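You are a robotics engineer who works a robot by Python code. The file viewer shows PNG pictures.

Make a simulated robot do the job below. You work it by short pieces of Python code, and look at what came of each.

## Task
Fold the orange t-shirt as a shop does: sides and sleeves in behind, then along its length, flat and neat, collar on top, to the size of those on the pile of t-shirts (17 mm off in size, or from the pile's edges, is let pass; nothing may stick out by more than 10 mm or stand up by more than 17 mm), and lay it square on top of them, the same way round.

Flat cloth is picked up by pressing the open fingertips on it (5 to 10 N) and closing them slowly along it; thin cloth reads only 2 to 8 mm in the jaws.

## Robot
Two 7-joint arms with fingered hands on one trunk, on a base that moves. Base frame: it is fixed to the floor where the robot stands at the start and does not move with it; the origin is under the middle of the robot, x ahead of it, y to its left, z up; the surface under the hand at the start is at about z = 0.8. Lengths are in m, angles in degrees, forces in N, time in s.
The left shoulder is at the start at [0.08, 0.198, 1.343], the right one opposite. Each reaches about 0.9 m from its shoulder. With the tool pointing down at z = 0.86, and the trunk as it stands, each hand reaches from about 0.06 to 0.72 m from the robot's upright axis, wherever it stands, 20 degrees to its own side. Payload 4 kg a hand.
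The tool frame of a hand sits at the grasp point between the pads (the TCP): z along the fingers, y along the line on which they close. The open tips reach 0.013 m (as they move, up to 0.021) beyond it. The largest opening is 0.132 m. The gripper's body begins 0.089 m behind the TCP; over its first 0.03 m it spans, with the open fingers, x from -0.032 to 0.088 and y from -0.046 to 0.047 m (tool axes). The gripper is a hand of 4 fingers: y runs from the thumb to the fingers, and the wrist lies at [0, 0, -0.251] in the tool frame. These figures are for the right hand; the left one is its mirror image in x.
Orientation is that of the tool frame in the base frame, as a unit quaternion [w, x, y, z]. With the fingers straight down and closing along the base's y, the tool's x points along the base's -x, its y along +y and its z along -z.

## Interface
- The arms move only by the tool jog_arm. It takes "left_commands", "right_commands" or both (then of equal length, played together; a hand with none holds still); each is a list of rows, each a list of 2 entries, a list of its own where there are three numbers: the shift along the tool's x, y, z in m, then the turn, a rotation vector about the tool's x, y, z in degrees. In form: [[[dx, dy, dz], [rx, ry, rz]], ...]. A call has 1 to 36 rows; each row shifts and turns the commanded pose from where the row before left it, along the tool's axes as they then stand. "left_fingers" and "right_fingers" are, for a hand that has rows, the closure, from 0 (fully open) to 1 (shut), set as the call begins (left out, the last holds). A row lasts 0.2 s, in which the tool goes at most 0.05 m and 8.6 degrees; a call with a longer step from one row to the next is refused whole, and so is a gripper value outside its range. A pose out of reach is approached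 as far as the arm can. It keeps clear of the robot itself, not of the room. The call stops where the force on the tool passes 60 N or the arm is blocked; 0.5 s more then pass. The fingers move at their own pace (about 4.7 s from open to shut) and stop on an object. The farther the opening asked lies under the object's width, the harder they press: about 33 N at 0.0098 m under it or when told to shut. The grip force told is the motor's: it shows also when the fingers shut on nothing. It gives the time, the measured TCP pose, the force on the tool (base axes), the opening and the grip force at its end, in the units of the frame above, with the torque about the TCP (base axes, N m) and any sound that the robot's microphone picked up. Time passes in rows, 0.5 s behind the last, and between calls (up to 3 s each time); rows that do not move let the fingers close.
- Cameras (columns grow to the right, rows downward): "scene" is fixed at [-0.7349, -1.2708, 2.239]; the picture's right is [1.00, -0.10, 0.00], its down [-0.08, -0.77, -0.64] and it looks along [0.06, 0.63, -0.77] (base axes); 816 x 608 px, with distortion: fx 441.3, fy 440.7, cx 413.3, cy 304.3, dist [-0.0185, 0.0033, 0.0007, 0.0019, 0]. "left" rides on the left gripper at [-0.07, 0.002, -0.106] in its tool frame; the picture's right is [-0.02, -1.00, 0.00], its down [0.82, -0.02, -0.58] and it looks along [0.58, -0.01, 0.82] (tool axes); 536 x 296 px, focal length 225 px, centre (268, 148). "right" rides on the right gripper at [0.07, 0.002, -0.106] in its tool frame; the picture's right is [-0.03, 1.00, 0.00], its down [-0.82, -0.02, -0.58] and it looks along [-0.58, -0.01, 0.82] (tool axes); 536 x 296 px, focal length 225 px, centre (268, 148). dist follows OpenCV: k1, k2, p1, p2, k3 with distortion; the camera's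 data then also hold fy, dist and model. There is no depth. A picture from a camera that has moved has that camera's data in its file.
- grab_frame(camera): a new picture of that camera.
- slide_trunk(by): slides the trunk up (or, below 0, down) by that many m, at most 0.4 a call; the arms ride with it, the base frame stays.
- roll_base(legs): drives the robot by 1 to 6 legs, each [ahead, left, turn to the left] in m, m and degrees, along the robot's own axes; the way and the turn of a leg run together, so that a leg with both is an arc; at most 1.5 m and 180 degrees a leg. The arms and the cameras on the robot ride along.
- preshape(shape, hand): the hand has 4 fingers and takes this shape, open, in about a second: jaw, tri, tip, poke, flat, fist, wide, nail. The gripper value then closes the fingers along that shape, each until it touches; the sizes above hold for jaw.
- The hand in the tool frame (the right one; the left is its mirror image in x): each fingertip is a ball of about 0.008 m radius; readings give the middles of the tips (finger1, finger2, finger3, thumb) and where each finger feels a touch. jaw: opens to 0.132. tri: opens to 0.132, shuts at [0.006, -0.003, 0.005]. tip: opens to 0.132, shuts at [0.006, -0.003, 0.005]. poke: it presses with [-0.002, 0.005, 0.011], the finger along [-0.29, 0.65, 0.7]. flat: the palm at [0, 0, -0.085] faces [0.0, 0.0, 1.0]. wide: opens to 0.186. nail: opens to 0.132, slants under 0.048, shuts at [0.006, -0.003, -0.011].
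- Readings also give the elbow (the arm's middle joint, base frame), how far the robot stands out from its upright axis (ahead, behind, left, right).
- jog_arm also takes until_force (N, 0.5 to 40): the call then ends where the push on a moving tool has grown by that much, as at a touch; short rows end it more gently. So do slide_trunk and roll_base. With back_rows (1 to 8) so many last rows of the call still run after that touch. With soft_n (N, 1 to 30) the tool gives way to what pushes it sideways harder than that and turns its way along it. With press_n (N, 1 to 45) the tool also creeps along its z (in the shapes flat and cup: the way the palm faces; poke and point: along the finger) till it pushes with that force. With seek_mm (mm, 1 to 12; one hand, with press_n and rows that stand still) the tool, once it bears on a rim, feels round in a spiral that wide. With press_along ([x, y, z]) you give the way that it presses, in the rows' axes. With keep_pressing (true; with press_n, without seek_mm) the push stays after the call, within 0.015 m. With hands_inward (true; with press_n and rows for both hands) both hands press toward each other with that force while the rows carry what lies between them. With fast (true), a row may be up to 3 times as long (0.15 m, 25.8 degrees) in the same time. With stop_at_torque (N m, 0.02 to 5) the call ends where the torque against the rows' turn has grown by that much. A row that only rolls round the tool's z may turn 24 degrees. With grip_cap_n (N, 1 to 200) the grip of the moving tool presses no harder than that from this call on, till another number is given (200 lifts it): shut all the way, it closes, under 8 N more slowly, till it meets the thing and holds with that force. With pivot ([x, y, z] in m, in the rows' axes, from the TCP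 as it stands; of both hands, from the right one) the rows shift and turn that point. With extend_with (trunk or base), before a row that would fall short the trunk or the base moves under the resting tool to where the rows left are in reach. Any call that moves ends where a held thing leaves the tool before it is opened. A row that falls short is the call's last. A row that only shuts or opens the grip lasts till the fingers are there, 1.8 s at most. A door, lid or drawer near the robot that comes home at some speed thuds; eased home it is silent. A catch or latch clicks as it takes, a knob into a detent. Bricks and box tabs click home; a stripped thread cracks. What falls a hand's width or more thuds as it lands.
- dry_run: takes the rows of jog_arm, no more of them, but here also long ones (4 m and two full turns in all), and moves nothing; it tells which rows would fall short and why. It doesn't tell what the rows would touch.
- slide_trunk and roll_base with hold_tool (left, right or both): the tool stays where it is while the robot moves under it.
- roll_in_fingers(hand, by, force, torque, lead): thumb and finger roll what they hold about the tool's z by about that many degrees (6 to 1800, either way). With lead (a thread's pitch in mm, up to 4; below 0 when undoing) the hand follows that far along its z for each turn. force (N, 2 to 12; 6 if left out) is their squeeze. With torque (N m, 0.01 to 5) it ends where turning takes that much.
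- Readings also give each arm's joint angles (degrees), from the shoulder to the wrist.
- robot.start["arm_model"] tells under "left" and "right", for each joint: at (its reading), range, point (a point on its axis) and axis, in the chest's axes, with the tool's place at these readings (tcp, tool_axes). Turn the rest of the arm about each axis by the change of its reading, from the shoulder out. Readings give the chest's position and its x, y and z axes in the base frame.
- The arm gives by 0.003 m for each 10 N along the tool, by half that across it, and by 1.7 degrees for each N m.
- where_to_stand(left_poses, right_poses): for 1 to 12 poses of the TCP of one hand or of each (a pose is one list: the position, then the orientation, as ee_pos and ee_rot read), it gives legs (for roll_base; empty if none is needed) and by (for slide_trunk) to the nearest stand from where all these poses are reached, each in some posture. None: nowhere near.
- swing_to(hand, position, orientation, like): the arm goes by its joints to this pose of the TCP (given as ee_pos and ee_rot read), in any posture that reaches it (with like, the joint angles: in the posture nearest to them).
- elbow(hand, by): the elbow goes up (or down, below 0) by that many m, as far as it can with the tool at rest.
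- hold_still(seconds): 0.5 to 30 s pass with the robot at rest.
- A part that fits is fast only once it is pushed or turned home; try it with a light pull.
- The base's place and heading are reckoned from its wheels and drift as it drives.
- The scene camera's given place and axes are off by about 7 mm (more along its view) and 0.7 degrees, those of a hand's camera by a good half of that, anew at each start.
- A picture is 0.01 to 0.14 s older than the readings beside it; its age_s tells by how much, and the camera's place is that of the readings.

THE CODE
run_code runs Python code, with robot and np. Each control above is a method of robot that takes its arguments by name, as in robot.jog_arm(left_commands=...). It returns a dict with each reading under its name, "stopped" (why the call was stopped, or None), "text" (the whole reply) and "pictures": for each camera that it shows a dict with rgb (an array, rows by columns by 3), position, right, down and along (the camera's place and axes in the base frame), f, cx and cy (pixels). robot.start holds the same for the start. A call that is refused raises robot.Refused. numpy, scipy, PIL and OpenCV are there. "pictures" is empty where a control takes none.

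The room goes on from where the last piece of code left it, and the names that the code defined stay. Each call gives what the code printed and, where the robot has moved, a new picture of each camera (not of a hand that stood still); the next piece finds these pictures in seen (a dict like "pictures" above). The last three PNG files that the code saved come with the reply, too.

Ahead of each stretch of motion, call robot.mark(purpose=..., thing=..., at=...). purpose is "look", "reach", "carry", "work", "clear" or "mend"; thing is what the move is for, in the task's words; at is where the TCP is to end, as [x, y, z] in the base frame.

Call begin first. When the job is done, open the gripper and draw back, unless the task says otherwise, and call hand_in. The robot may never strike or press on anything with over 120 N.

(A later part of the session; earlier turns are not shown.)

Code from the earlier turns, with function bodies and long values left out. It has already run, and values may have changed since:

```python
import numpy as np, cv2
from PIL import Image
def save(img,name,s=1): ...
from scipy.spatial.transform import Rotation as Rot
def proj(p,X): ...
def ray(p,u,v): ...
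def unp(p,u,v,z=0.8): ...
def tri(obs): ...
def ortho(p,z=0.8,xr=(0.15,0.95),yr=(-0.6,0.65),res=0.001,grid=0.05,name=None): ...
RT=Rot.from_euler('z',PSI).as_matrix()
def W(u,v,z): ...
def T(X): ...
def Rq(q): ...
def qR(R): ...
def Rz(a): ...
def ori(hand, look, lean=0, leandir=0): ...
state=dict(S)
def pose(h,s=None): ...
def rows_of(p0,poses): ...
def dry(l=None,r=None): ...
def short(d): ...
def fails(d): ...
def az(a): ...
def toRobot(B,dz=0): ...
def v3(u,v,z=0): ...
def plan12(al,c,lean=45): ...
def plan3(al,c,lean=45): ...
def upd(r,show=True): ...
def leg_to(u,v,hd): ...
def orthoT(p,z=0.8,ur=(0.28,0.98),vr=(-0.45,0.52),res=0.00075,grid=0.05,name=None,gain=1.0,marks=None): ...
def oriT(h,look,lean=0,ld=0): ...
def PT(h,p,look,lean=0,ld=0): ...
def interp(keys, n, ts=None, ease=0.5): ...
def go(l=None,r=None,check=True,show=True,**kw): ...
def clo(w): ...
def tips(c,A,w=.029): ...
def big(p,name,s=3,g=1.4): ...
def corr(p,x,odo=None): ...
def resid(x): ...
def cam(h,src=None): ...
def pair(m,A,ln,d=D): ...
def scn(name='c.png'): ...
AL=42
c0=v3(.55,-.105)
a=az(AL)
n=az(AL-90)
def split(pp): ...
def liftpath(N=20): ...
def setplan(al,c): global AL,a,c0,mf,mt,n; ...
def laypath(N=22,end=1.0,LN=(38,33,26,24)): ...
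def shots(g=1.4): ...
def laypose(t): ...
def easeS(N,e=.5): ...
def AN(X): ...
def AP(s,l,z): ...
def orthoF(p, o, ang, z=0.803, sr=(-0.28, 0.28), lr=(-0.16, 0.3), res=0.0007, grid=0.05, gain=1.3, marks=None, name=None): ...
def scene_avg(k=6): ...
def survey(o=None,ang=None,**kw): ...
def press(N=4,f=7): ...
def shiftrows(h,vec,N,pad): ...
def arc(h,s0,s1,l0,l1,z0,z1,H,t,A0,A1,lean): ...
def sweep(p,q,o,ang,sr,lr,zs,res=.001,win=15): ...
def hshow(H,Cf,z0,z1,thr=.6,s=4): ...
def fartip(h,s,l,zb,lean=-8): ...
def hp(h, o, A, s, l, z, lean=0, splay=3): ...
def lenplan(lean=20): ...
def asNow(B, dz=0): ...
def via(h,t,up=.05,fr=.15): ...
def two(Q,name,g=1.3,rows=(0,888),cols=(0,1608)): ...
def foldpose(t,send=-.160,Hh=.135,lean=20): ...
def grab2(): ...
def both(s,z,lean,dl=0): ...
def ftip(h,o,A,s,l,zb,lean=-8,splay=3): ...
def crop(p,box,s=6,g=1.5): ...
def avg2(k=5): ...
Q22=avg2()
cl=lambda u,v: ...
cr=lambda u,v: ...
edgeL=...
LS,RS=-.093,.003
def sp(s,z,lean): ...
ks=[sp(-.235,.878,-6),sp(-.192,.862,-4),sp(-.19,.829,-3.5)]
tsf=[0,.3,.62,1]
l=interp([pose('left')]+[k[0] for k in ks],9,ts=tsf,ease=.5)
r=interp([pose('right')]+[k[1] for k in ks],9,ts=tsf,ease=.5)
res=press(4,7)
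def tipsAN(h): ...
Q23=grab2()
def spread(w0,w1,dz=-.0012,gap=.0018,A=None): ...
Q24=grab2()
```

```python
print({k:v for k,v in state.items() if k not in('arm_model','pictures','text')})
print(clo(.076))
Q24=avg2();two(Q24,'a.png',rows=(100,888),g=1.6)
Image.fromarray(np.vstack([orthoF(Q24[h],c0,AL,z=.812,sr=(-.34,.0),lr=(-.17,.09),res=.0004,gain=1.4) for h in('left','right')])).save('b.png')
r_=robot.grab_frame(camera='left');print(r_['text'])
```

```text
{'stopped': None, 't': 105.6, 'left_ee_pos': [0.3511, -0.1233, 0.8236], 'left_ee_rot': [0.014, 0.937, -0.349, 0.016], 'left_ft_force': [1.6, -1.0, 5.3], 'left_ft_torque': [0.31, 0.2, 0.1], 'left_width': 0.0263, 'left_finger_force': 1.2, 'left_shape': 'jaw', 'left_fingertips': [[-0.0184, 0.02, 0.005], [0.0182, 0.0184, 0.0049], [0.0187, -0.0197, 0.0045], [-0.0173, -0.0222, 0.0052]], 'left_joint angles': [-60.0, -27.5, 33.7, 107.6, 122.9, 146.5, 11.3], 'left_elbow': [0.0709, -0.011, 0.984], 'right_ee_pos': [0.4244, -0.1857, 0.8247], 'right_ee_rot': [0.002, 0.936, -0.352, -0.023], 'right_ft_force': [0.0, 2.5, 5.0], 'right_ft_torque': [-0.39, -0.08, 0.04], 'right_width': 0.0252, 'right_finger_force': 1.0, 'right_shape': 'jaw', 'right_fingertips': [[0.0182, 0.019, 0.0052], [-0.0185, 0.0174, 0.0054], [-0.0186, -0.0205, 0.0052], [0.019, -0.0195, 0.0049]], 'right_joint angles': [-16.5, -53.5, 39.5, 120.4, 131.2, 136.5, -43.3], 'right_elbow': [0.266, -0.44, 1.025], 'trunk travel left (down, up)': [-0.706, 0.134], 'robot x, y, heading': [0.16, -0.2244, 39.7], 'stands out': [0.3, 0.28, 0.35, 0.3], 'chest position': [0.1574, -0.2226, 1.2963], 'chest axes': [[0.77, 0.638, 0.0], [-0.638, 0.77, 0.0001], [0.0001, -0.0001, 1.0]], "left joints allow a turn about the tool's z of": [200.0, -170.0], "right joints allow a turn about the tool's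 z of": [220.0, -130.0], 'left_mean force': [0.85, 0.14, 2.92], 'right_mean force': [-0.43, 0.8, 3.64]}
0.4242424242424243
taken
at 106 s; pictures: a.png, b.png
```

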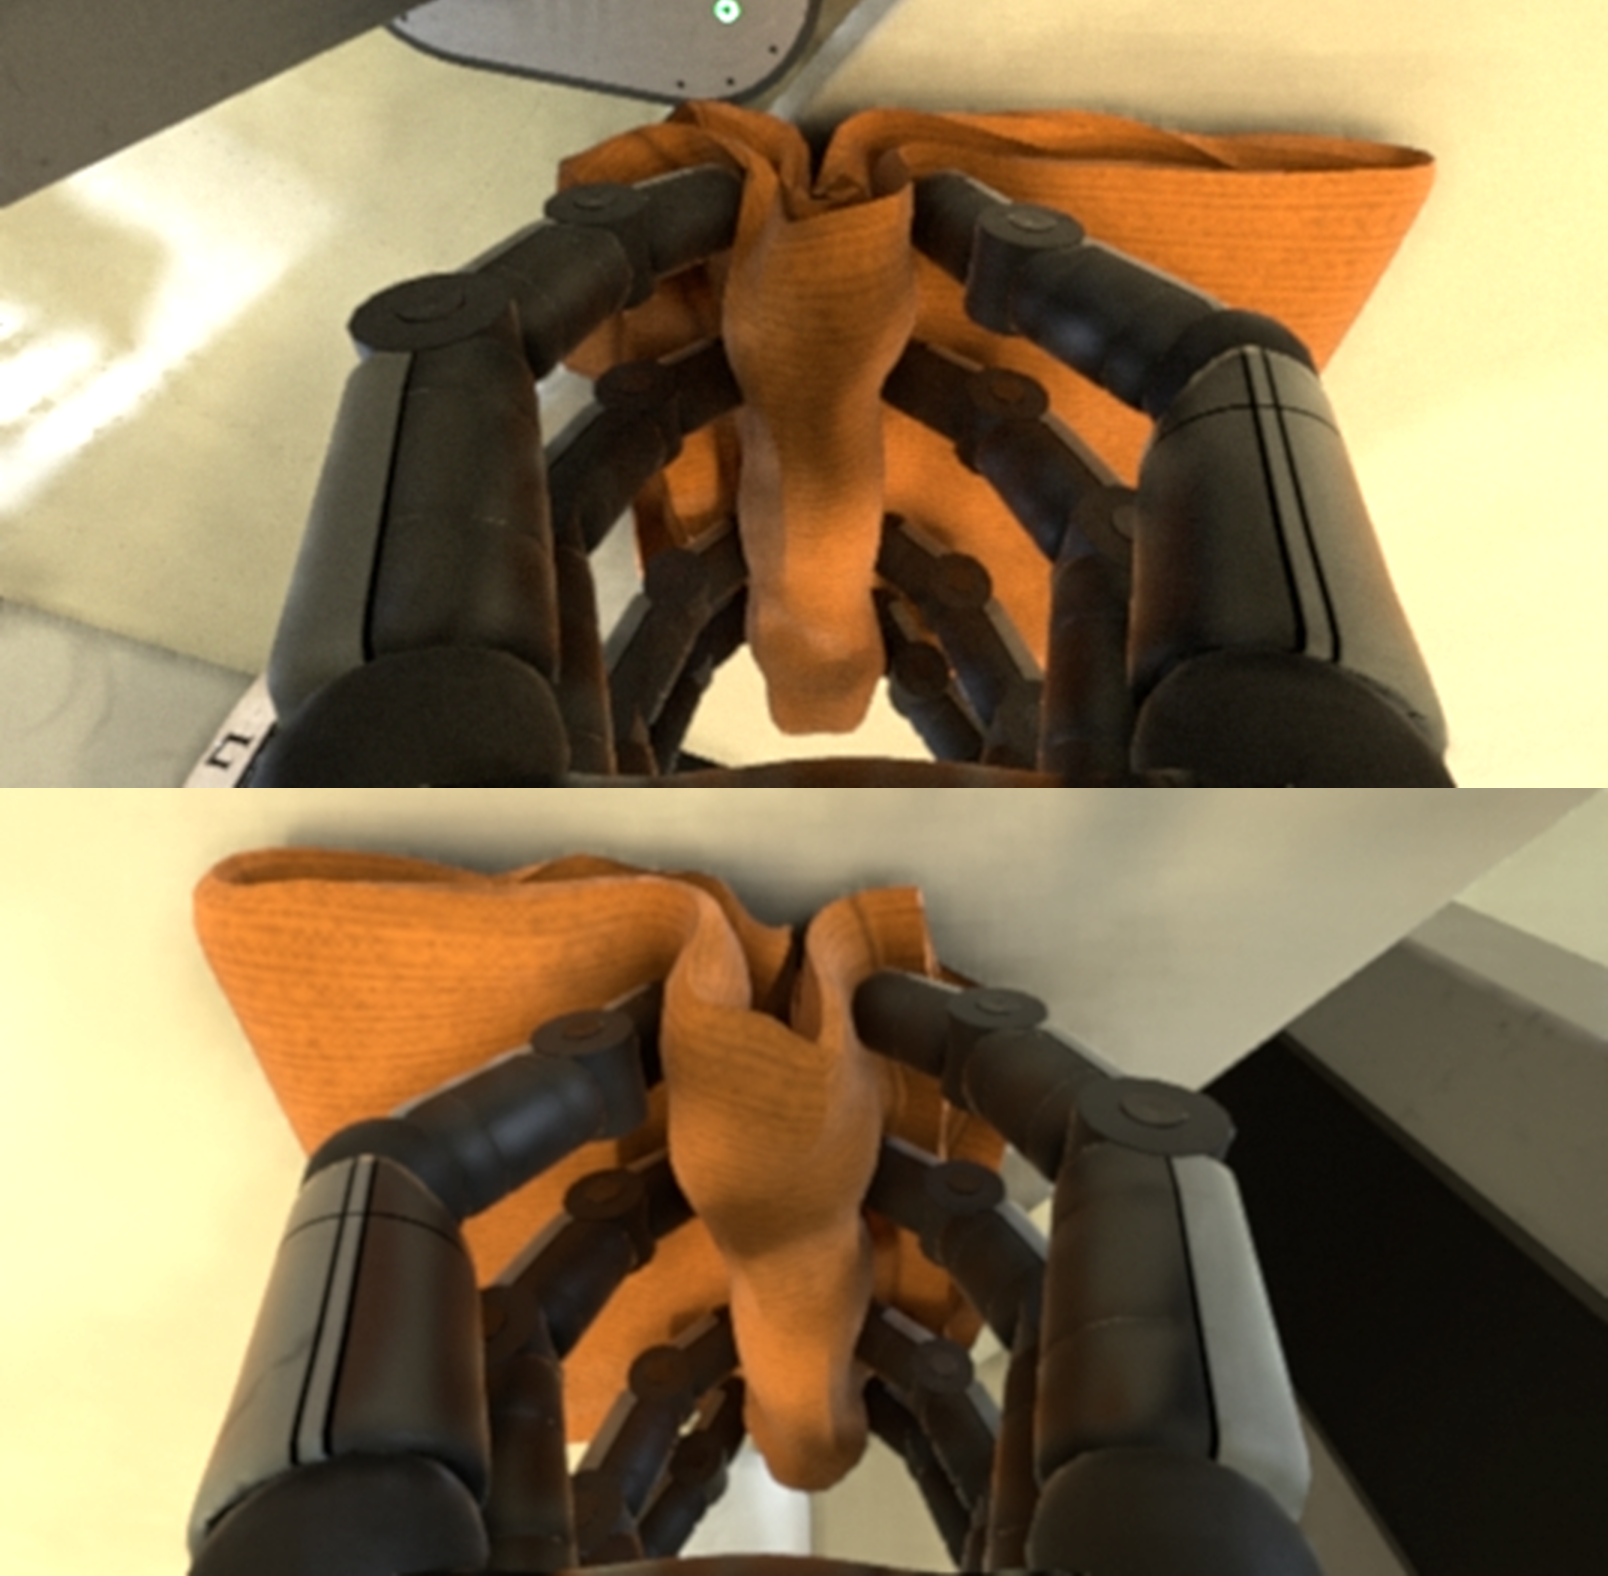

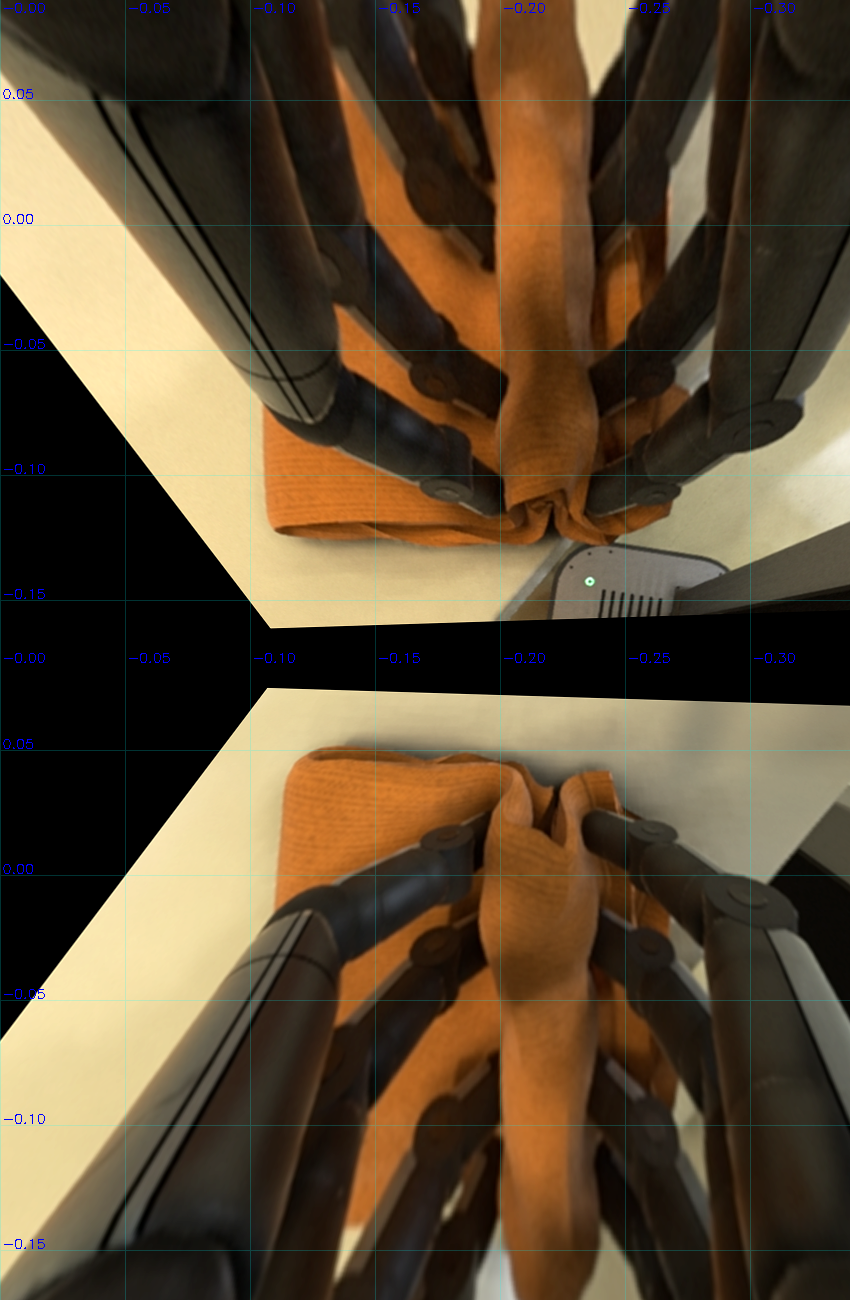

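```python
def rel(h,ds=0,dl=0,dz=0):
    p,Q=pose(h);return (p+RT@(ds*a+dl*n+v3(0,0,dz)),Q)
robot.mark(purpose='mend',thing='orange t-shirt',at=rel('right',.02,0,.005)[0].tolist())
res=go([rel('left',dz=.004)],[rel('right',dz=.004)])
res=go(interp([pose('left'),rel('left',.022,0,.001)],12,ease=0),interp([pose('right'),rel('right',.022,0,.001)],12,ease=0),left_fingers=clo(.09),right_fingers=clo(.09))
print(res['text'])
Q25=grab2();two(Q25,'a.png',rows=(100,888),g=1.4)
```

```text
t 106.5 stopped: None base [0.1599, -0.2245, 39.7] trunk [-0.706, 0.134]
  left uvz [ 0.3276 -0.1769  0.8263] F [1.2, -0.6, 2.0] w 0.0255 grip 1.1 J [-60.0, -27.8, 34.7, 107.4, 122.1, 147.5, 10.4]
  right uvz [ 0.3893 -0.2506  0.8274] F [0.1, 1.7, 0.9] w 0.0255 grip 1.1 J [-16.5, -54.0, 40.0, 120.6, 130.7, 137.2, -43.8]
t 109.4 stopped: None base [0.1599, -0.2245, 39.7] trunk [-0.706, 0.134]
  left uvz [ 0.344  -0.1629  0.8275] F [1.3, -0.5, 2.3] w 0.0595 grip 0.6 J [-55.8, -26.9, 35.9, 105.3, 122.0, 147.9, 6.0]
  right uvz [ 0.4064 -0.2368  0.8278] F [-1.5, -1.6, 1.3] w 0.0569 grip 0.8 J [-15.6, -50.9, 42.8, 116.1, 128.8, 139.8, -46.6]
t: 109.4
left_ee_pos: [0.3653, -0.1071, 0.8275]
left_ee_rot: [0.016, 0.937, -0.349, 0.015]
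left_ft_force: [1.3, -0.5, 2.3]
left_ft_torque: [-0.03, 0.17, 0.08]
left_width: 0.0595
left_finger_force: 0.6
left_shape: jaw
left_fingertips: [[-0.0185, 0.0372, 0.0064], [0.0177, 0.0353, 0.0043], [0.018, -0.0397, 0.0068], [-0.0183, -0.0384, 0.0047]]
left_joint angles: [-55.8, -26.9, 35.9, 105.3, 122.0, 147.9, 6.0]
left_elbow: [0.079, -0.015, 0.986]
right_ee_pos: [0.4384, -0.1703, 0.8278]
right_ee_rot: [0.002, 0.936, -0.352, -0.023]
right_ft_force: [-1.5, -1.6, 1.3]
right_ft_torque: [0.19, -0.32, 0.06]
right_width: 0.0569
right_finger_force: 0.8
right_shape: jaw
right_fingertips: [[0.0184, 0.0358, 0.0064], [-0.0186, 0.0349, 0.0048], [-0.0176, -0.0367, 0.0041], [0.0194, -0.0381, 0.0049]]
right_joint angles: [-15.6, -50.9, 42.8, 116.1, 128.8, 139.8, -46.6]
right_elbow: [0.277, -0.421, 1.019]
left joints allow a turn about the tool's z of: [190.0, -180.0]
right joints allow a turn about the tool's z of: [230.0, -130.0]
trunk travel left (down, up): [-0.706, 0.134]
robot x, y, heading: [0.1599, -0.2245, 39.7]
stands out: [0.32, 0.28, 0.34, 0.3]
chest position: [0.1578, -0.2226, 1.2962]
chest axes: [[0.77, 0.638, -0.0002], [-0.638, 0.77, 0.0003], [0.0004, -0.0001, 1.0]]
at 109 s; pictures: scene, right, left, a.png
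```

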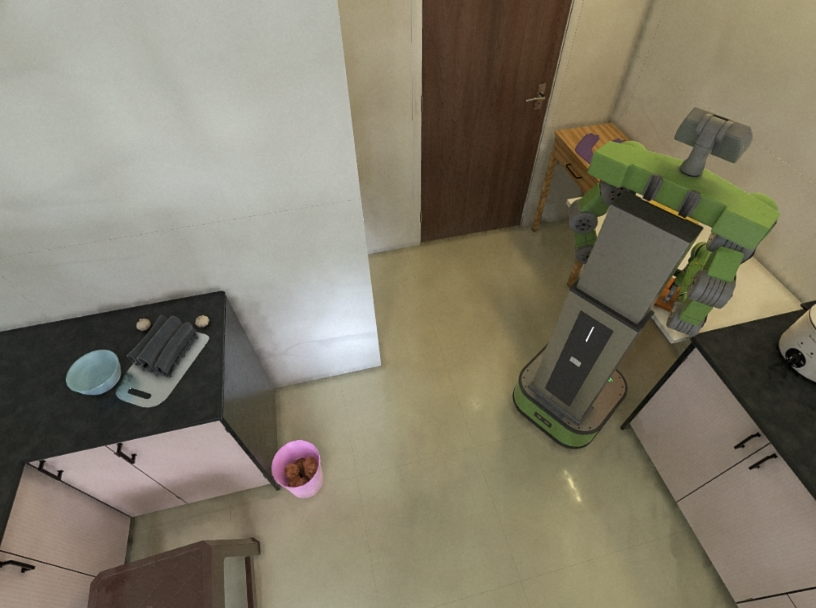

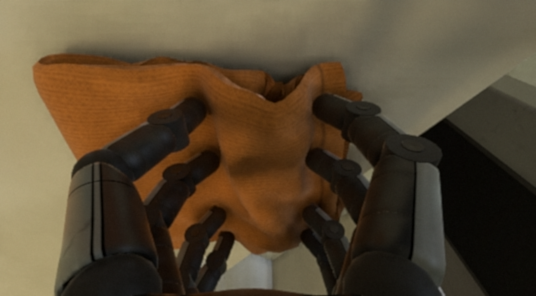

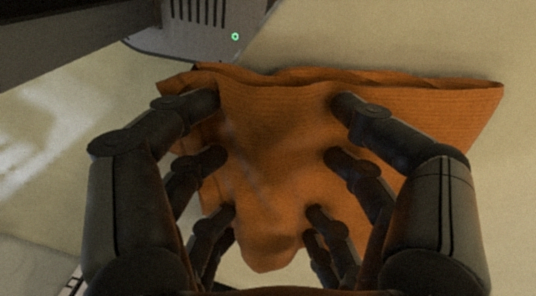

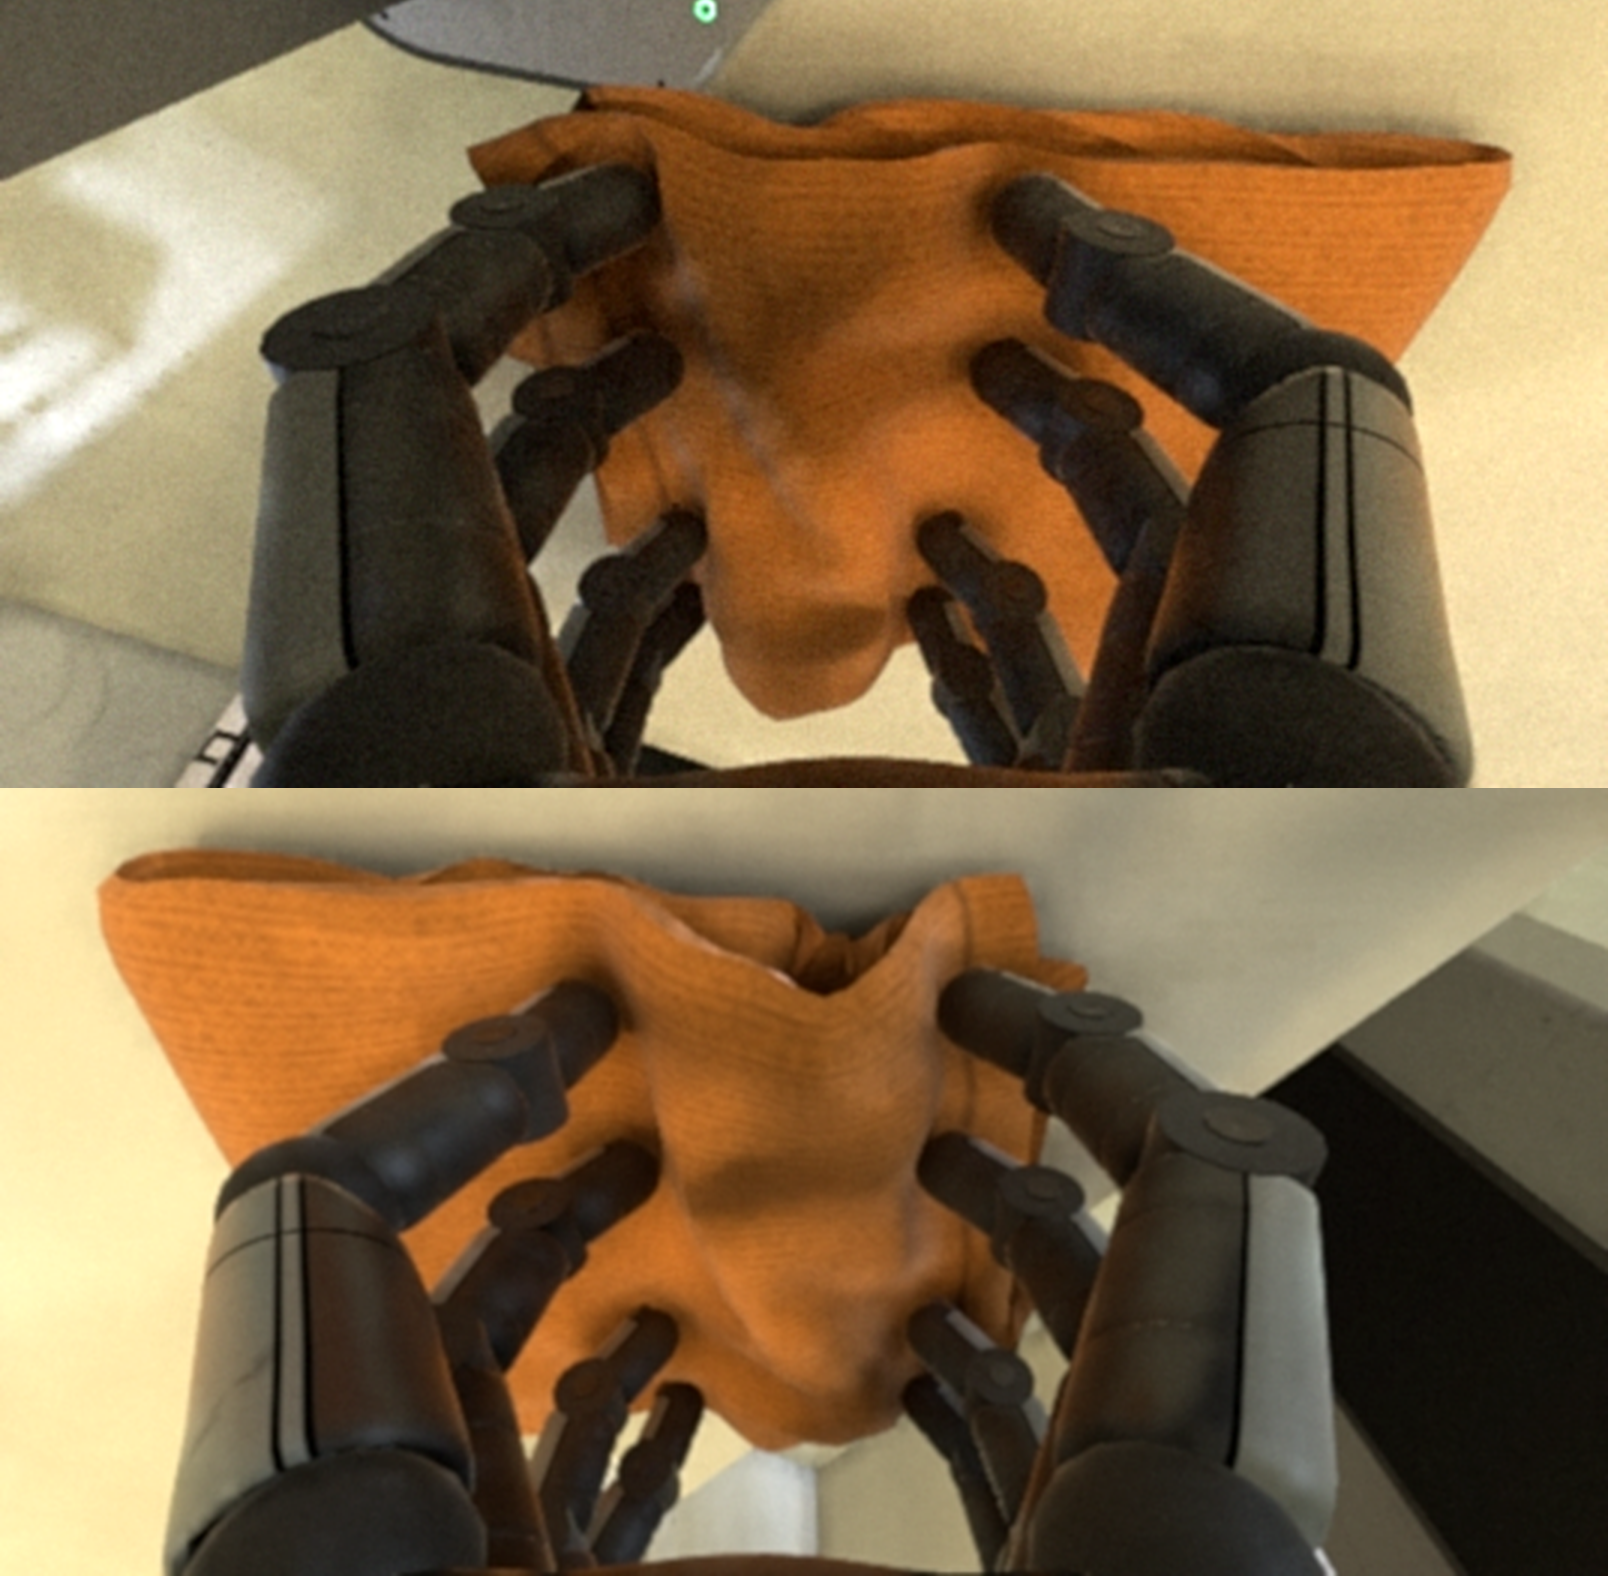

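```python
def sp2(s,z,lean=0,ll=-.099,lr=.012,splay=3): return hp('left',c0,AL,s,ll,z,lean,splay),hp('right',c0,AL,s,lr,z,lean,splay)
ks=[sp2(-.193,.862,-1,LS,RS,2.5),sp2(-.15,.925)]
l=interp([pose('left')]+[k[0] for k in ks],9,ts=[0,.5,1],ease=.6);r=interp([pose('right')]+[k[1] for k in ks],9,ts=[0,.5,1],ease=.6)
robot.mark(purpose='clear',thing='orange t-shirt',at=r[-1][0].tolist())
go(l,r)
Q26=avg2();two(Q26,'a.png',rows=(0,750),g=1.3)
Image.fromarray(np.vstack([orthoF(Q26[h],c0,AL,z=.815,sr=(-.34,.0),lr=(-.17,.09),res=.0004,gain=1.3) for h in('left','right')])).save('b.png')
H,Cf,ss,ls=sweep(Q26['left'],Q26['right'],c0,AL,(-.31,-.03),(-.15,.07),np.arange(.795,.865,.001),win=10)
Image.fromarray(hshow(H,Cf,.8,.856,s=3,thr=.55)).save('c.png')
```

```text
t 111.7 stopped: None base [0.16, -0.2244, 39.7] trunk [-0.706, 0.134]
  left uvz [ 0.3765 -0.128   0.9246] F [-0.4, -0.9, 1.8] w 0.0879 grip 0.1 J [-47.2, -41.5, 74.5, 88.1, 106.8, 165.1, -17.6]
  right uvz [ 0.4481 -0.2137  0.9248] F [-1.6, -1.1, -0.4] w 0.0884 grip 0.1 J [-11.3, -62.2, 80.0, 99.3, 111.6, 161.4, -68.7]
at 112 s; pictures: scene, right, left, a.png, b.png, c.png
```

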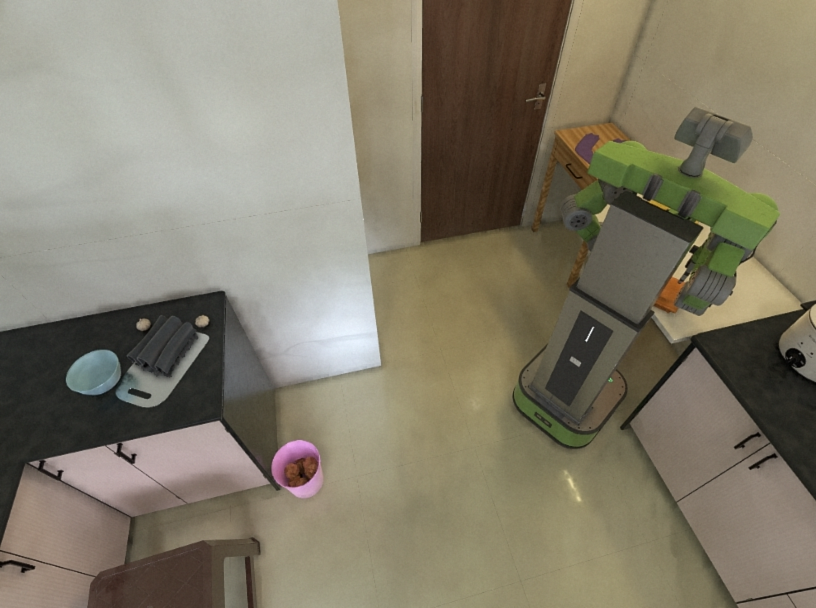

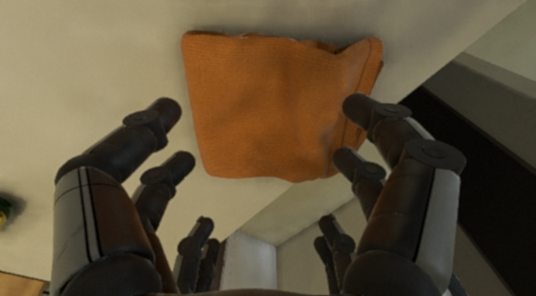

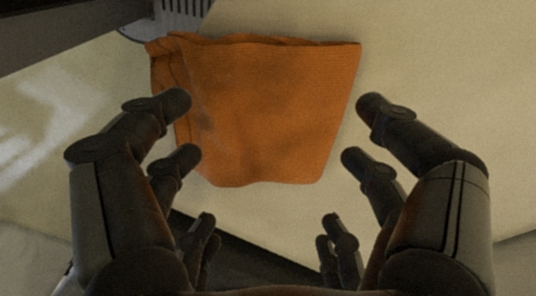

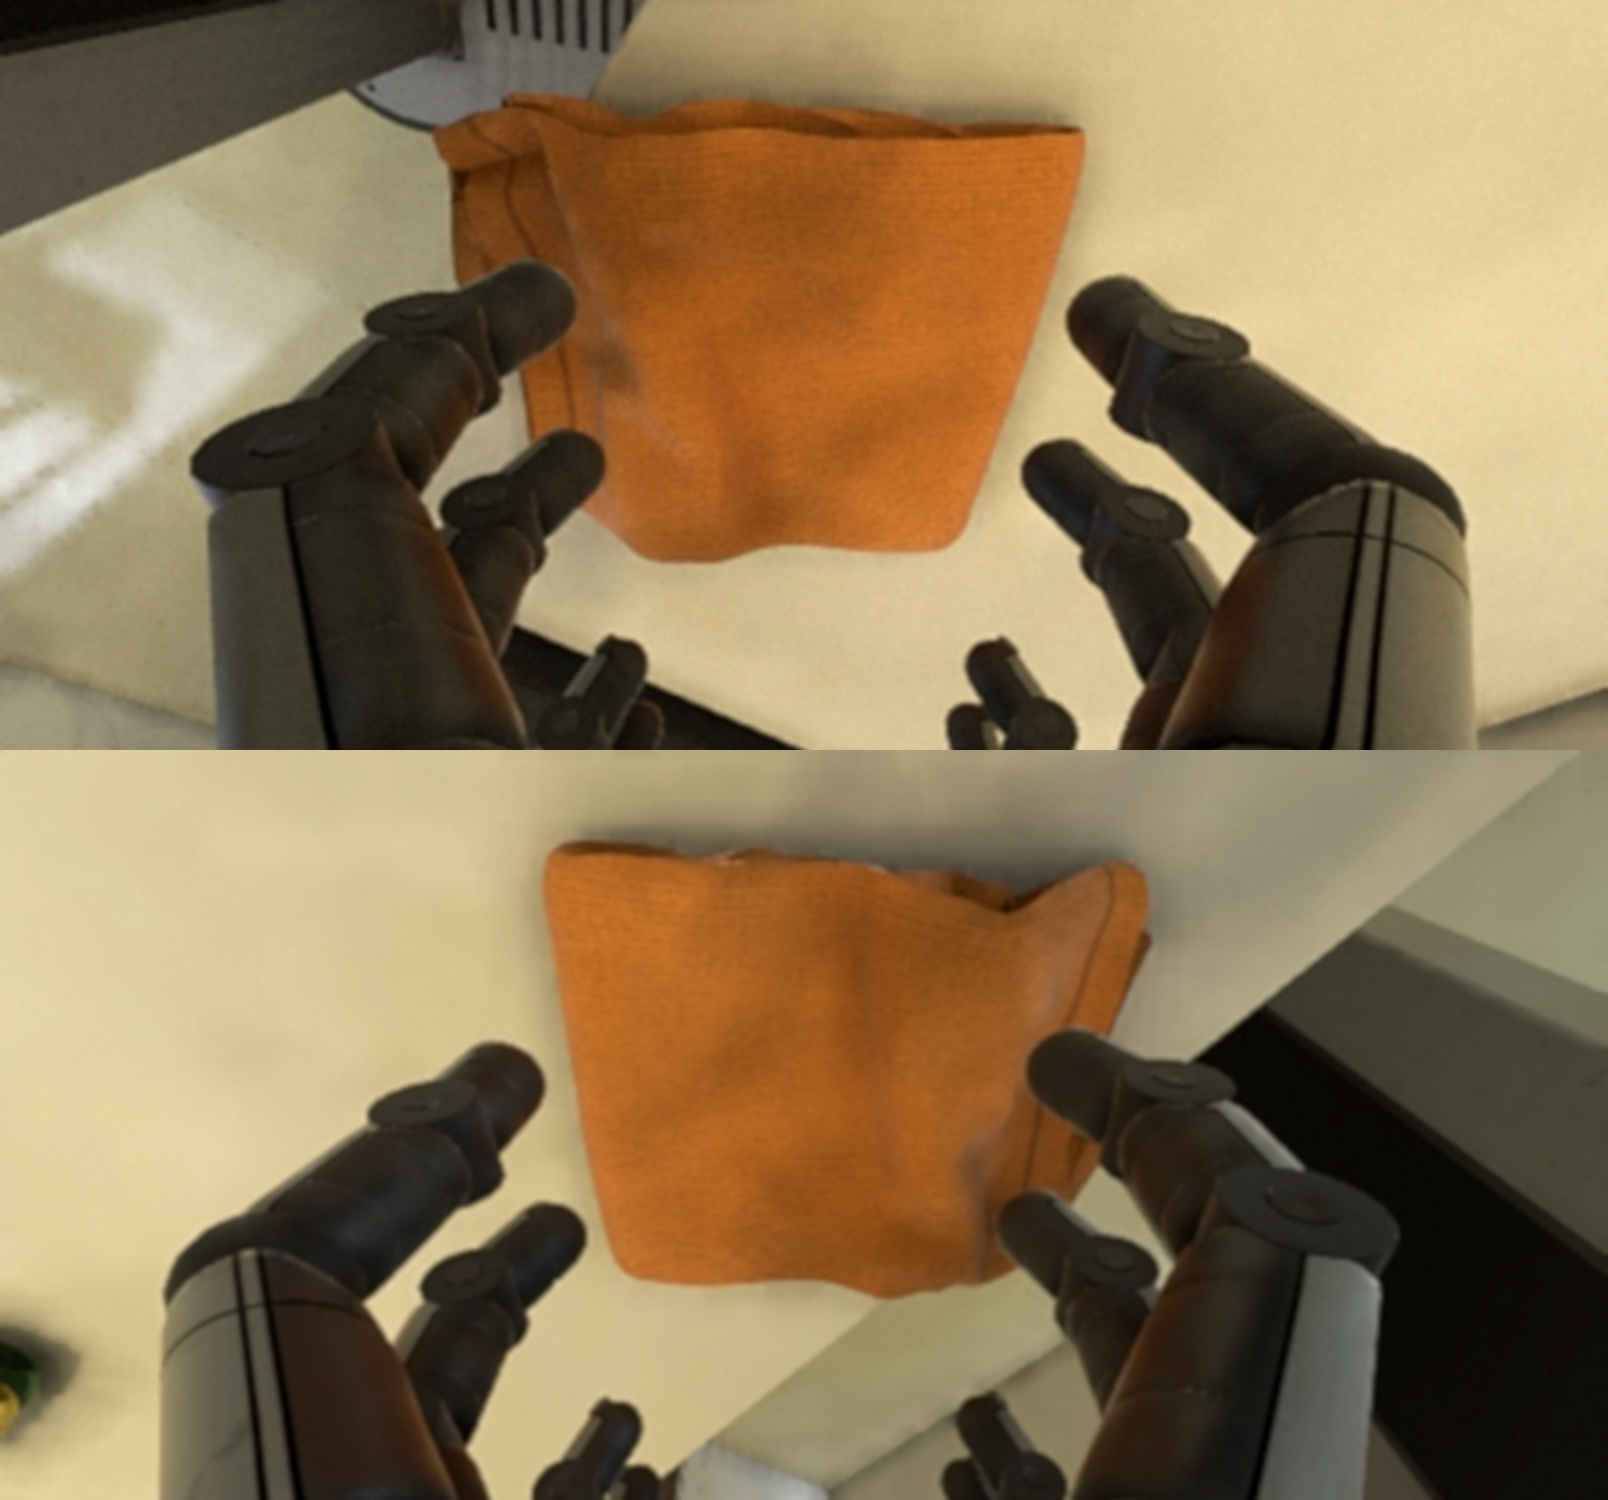

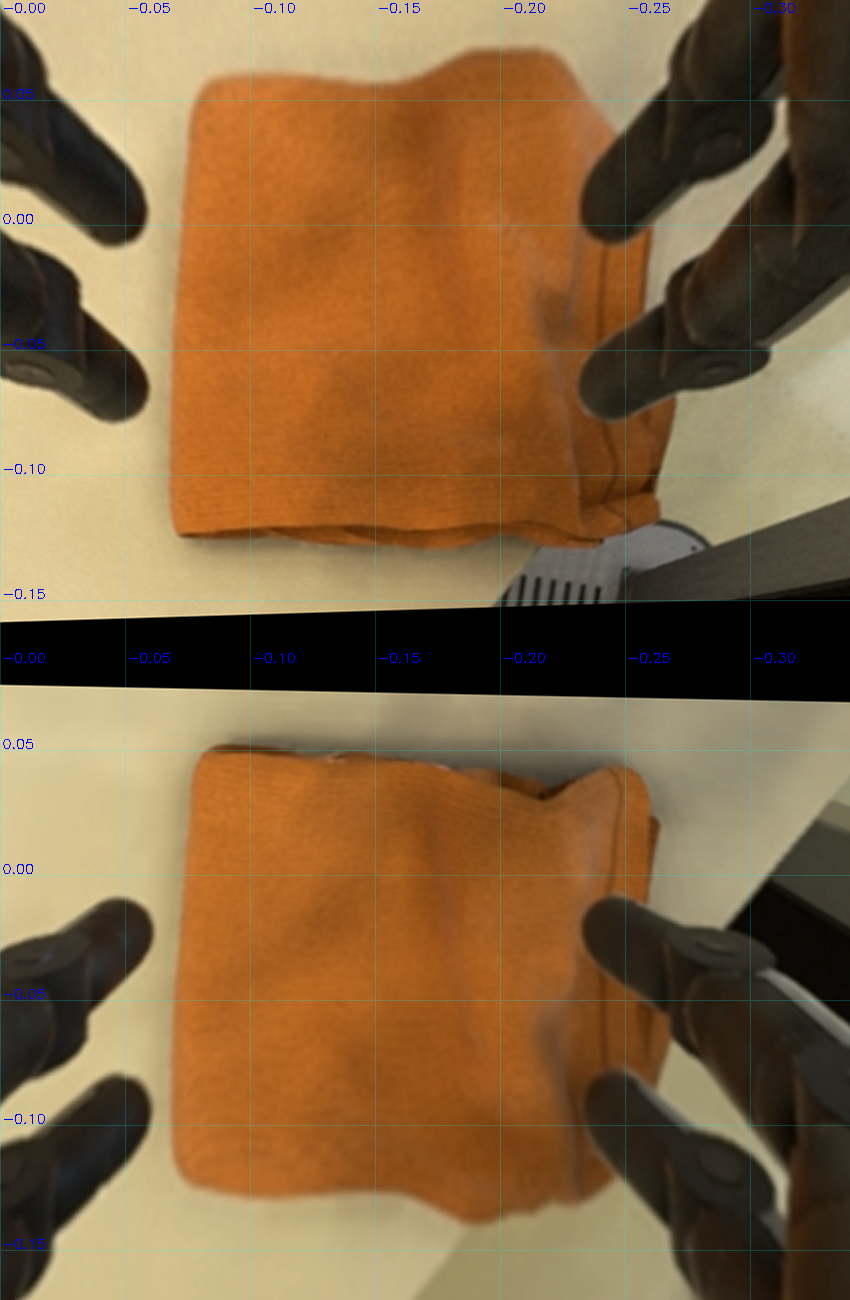

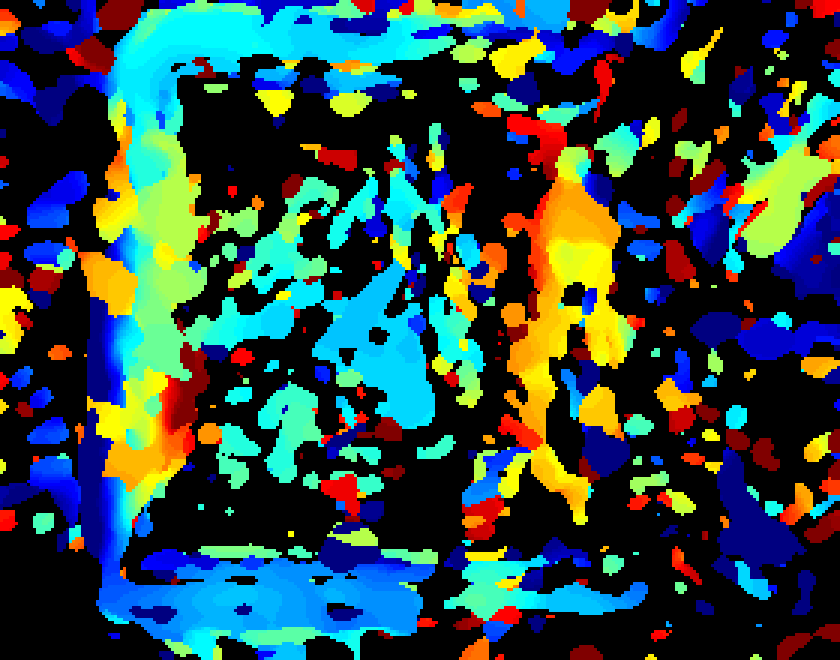

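```python
tl=hp('left',c0,AL,-.112,-.064,.828,0,0);tr=hp('right',c0,AL,-.276,-.010,.826,0,0)
ml=hp('left',c0,AL,-.115,-.07,.885,0,1);mr=hp('right',c0,AL,-.268,-.006,.885,0,1)
l=interp([pose('left'),ml,tl],10,ts=[0,.62,1],ease=.6);r=interp([pose('right'),mr,tr],10,ts=[0,.62,1],ease=.6)
robot.mark(purpose='mend',thing='orange t-shirt',at=tr[0].tolist())
go(l,r,left_fingers=clo(.045),right_fingers=clo(.045));res=press(5,7)
print(tipsAN('left'));print(tipsAN('right'))
Q27=grab2();two(Q27,'a.png',rows=(100,850),g=1.4)
```

```text
t 114.3 stopped: None base [0.16, -0.2244, 39.7] trunk [-0.706, 0.134]
  left uvz [ 0.4284 -0.1312  0.8285] F [-1.5, -1.9, 2.1] w 0.0447 grip 0.0 J [-46.8, -24.3, 56.9, 75.6, 126.9, 138.5, 3.1]
  right uvz [ 0.3369 -0.2772  0.8249] F [-0.3, 0.4, 1.4] w 0.0452 grip 0.0 J [-33.8, -53.4, 19.6, 138.5, 132.0, 131.5, -23.3]
t 115.9 stopped: None base [0.16, -0.2244, 39.7] trunk [-0.706, 0.134]
  left uvz [ 0.4289 -0.1312  0.8249] F [-1.8, -0.6, 5.5] w 0.0442 grip 0.0 J [-46.8, -24.0, 56.1, 75.7, 127.5, 137.7, 3.7]
  right uvz [ 0.3371 -0.2771  0.8204] F [0.4, 0.6, 3.4] w 0.0447 grip 0.0 J [-33.9, -53.0, 18.6, 138.2, 132.9, 130.0, -22.3]
[[-0.1423, -0.0808, 0.8195], [-0.1416, -0.0442, 0.8199], [-0.0813, -0.0452, 0.8195], [-0.0826, -0.0813, 0.8203]]
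[[-0.3061, 0.007, 0.8154], [-0.3053, -0.0284, 0.816], [-0.2451, -0.0283, 0.8162], [-0.246, 0.0094, 0.8149]]
at 116 s; pictures: scene, right, left, a.png
```

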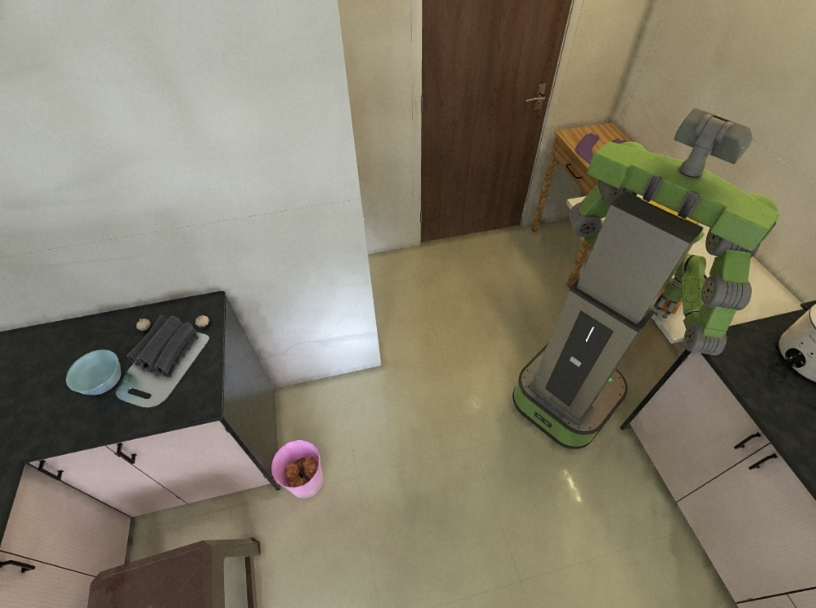

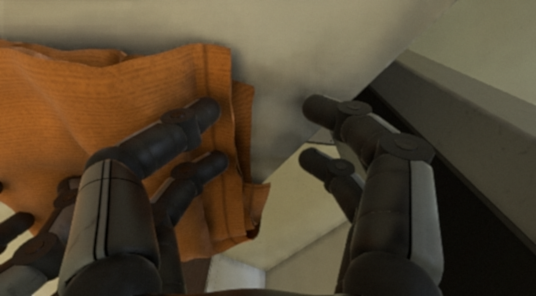

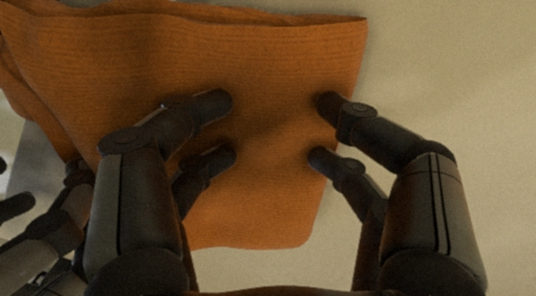

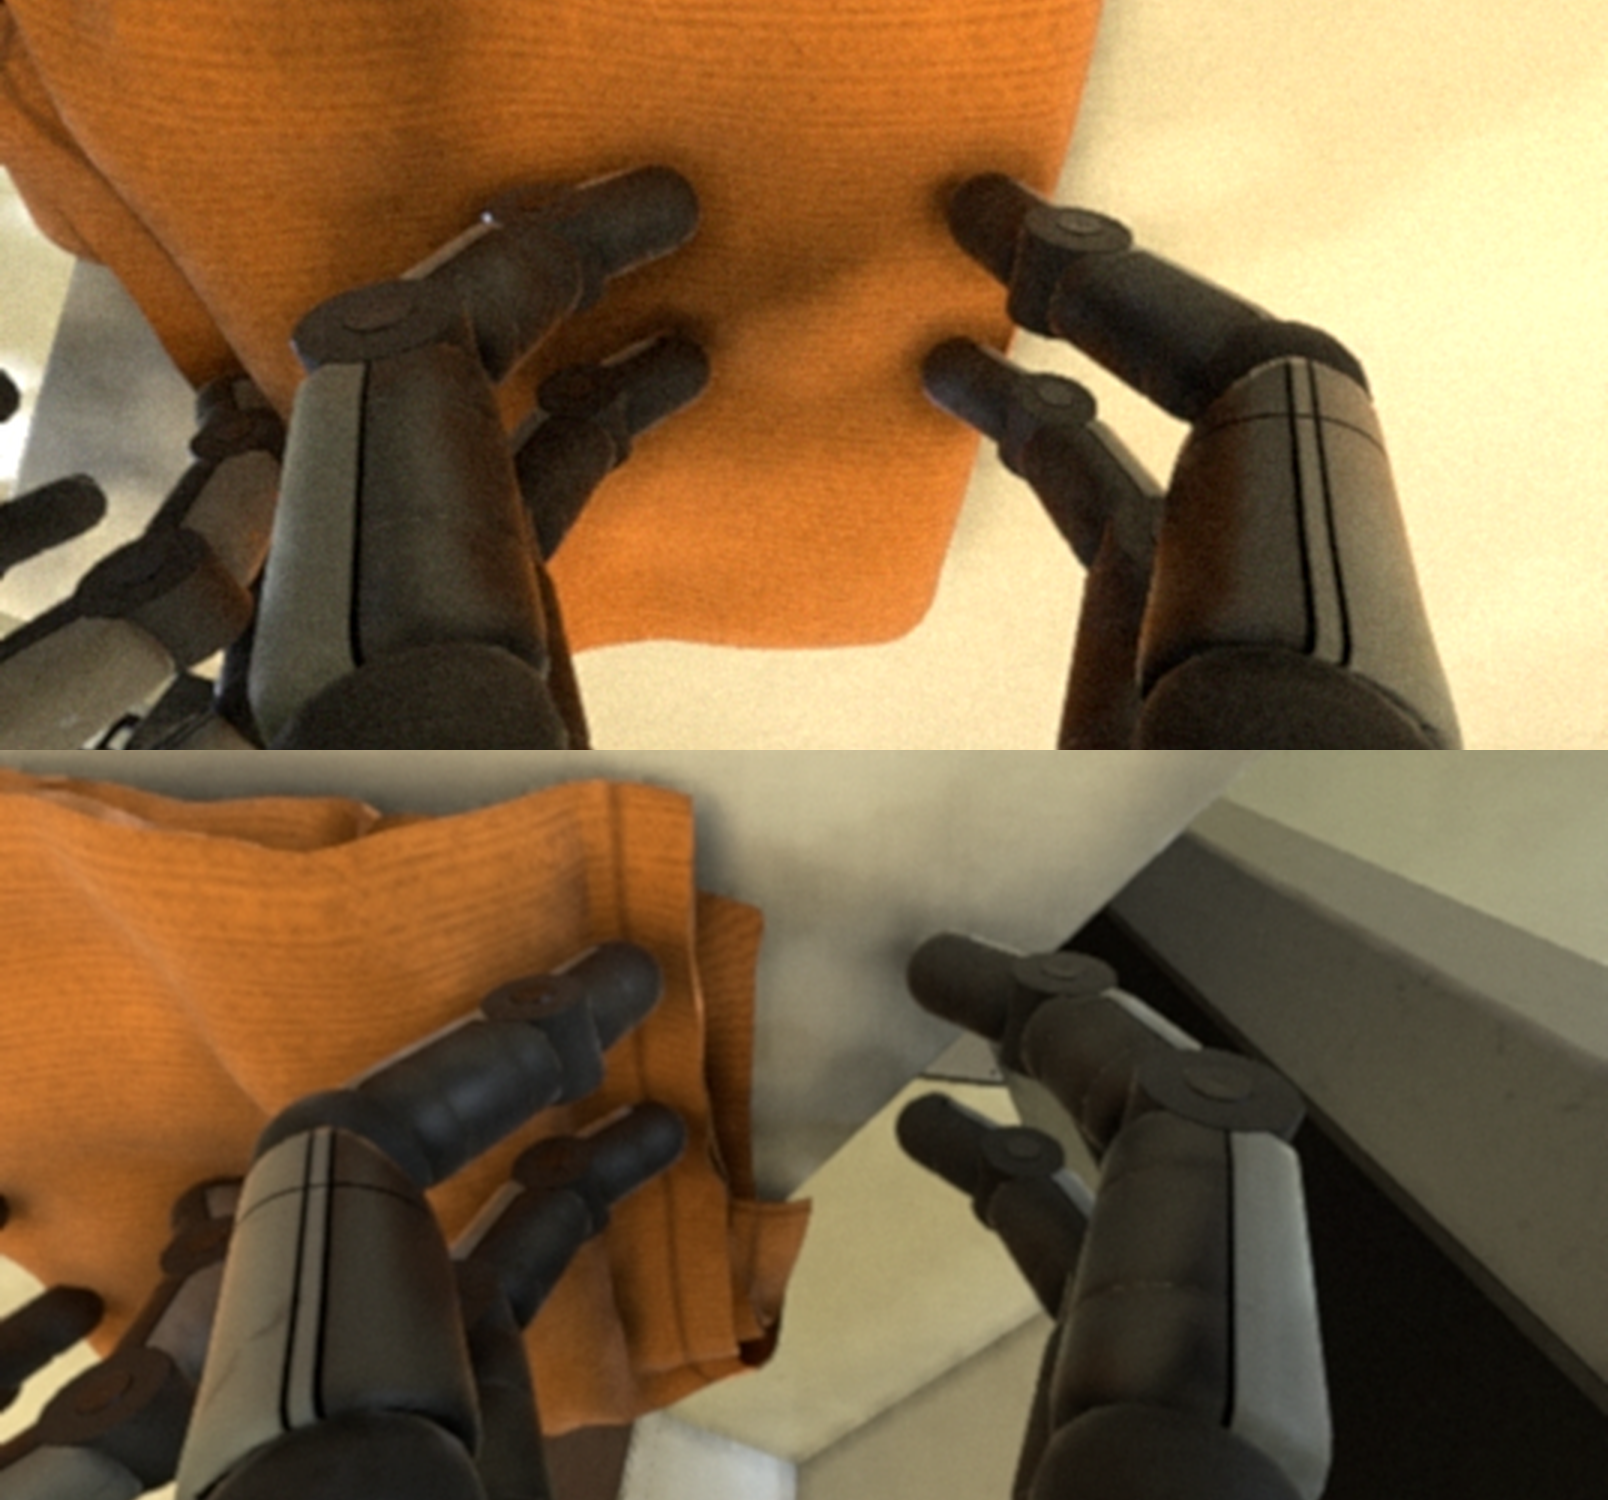

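```python
l=interp([pose('left'),rel('left',0,0,-.0003),rel('left',.026,0,-.0003)],9,ts=[0,.15,1],ease=.3)
r=interp([pose('right'),rel('right',0,0,-.0015),rel('right',0,0,-.0015)],9,ts=[0,.15,1],ease=.3)
robot.mark(purpose='mend',thing='orange t-shirt',at=l[-1][0].tolist())
go(l,r)
print(tipsAN('left'));print(tipsAN('right'))
Q28=avg2(3);two(Q28,'a.png',rows=(0,800),g=1.4)
Image.fromarray(np.vstack([orthoF(Q28[h],c0,AL,z=.812,sr=(-.32,.02),lr=(-.17,.09),res=.0004,gain=1.3) for h in('left','right')])).save('b.png')
```

```text
t 118.1 stopped: None base [0.16, -0.2245, 39.7] trunk [-0.706, 0.134]
  left uvz [ 0.4476 -0.115   0.8245] F [-2.5, -2.8, 3.6] w 0.0458 grip 0.0 J [-43.4, -20.7, 55.4, 72.6, 128.1, 137.0, 0.9]
  right uvz [ 0.3373 -0.277   0.8195] F [-0.8, 0.2, 4.1] w 0.0452 grip 0.1 J [-33.9, -52.9, 18.4, 138.2, 133.1, 129.5, -21.9]
[[-0.1175, -0.0811, 0.8192], [-0.1174, -0.0457, 0.8193], [-0.0565, -0.0455, 0.819], [-0.0552, -0.0822, 0.819]]
[[-0.3058, 0.007, 0.8145], [-0.305, -0.0284, 0.815], [-0.2448, -0.0283, 0.8153], [-0.2457, 0.0094, 0.8141]]
at 119 s; pictures: scene, left, a.png, b.png
```

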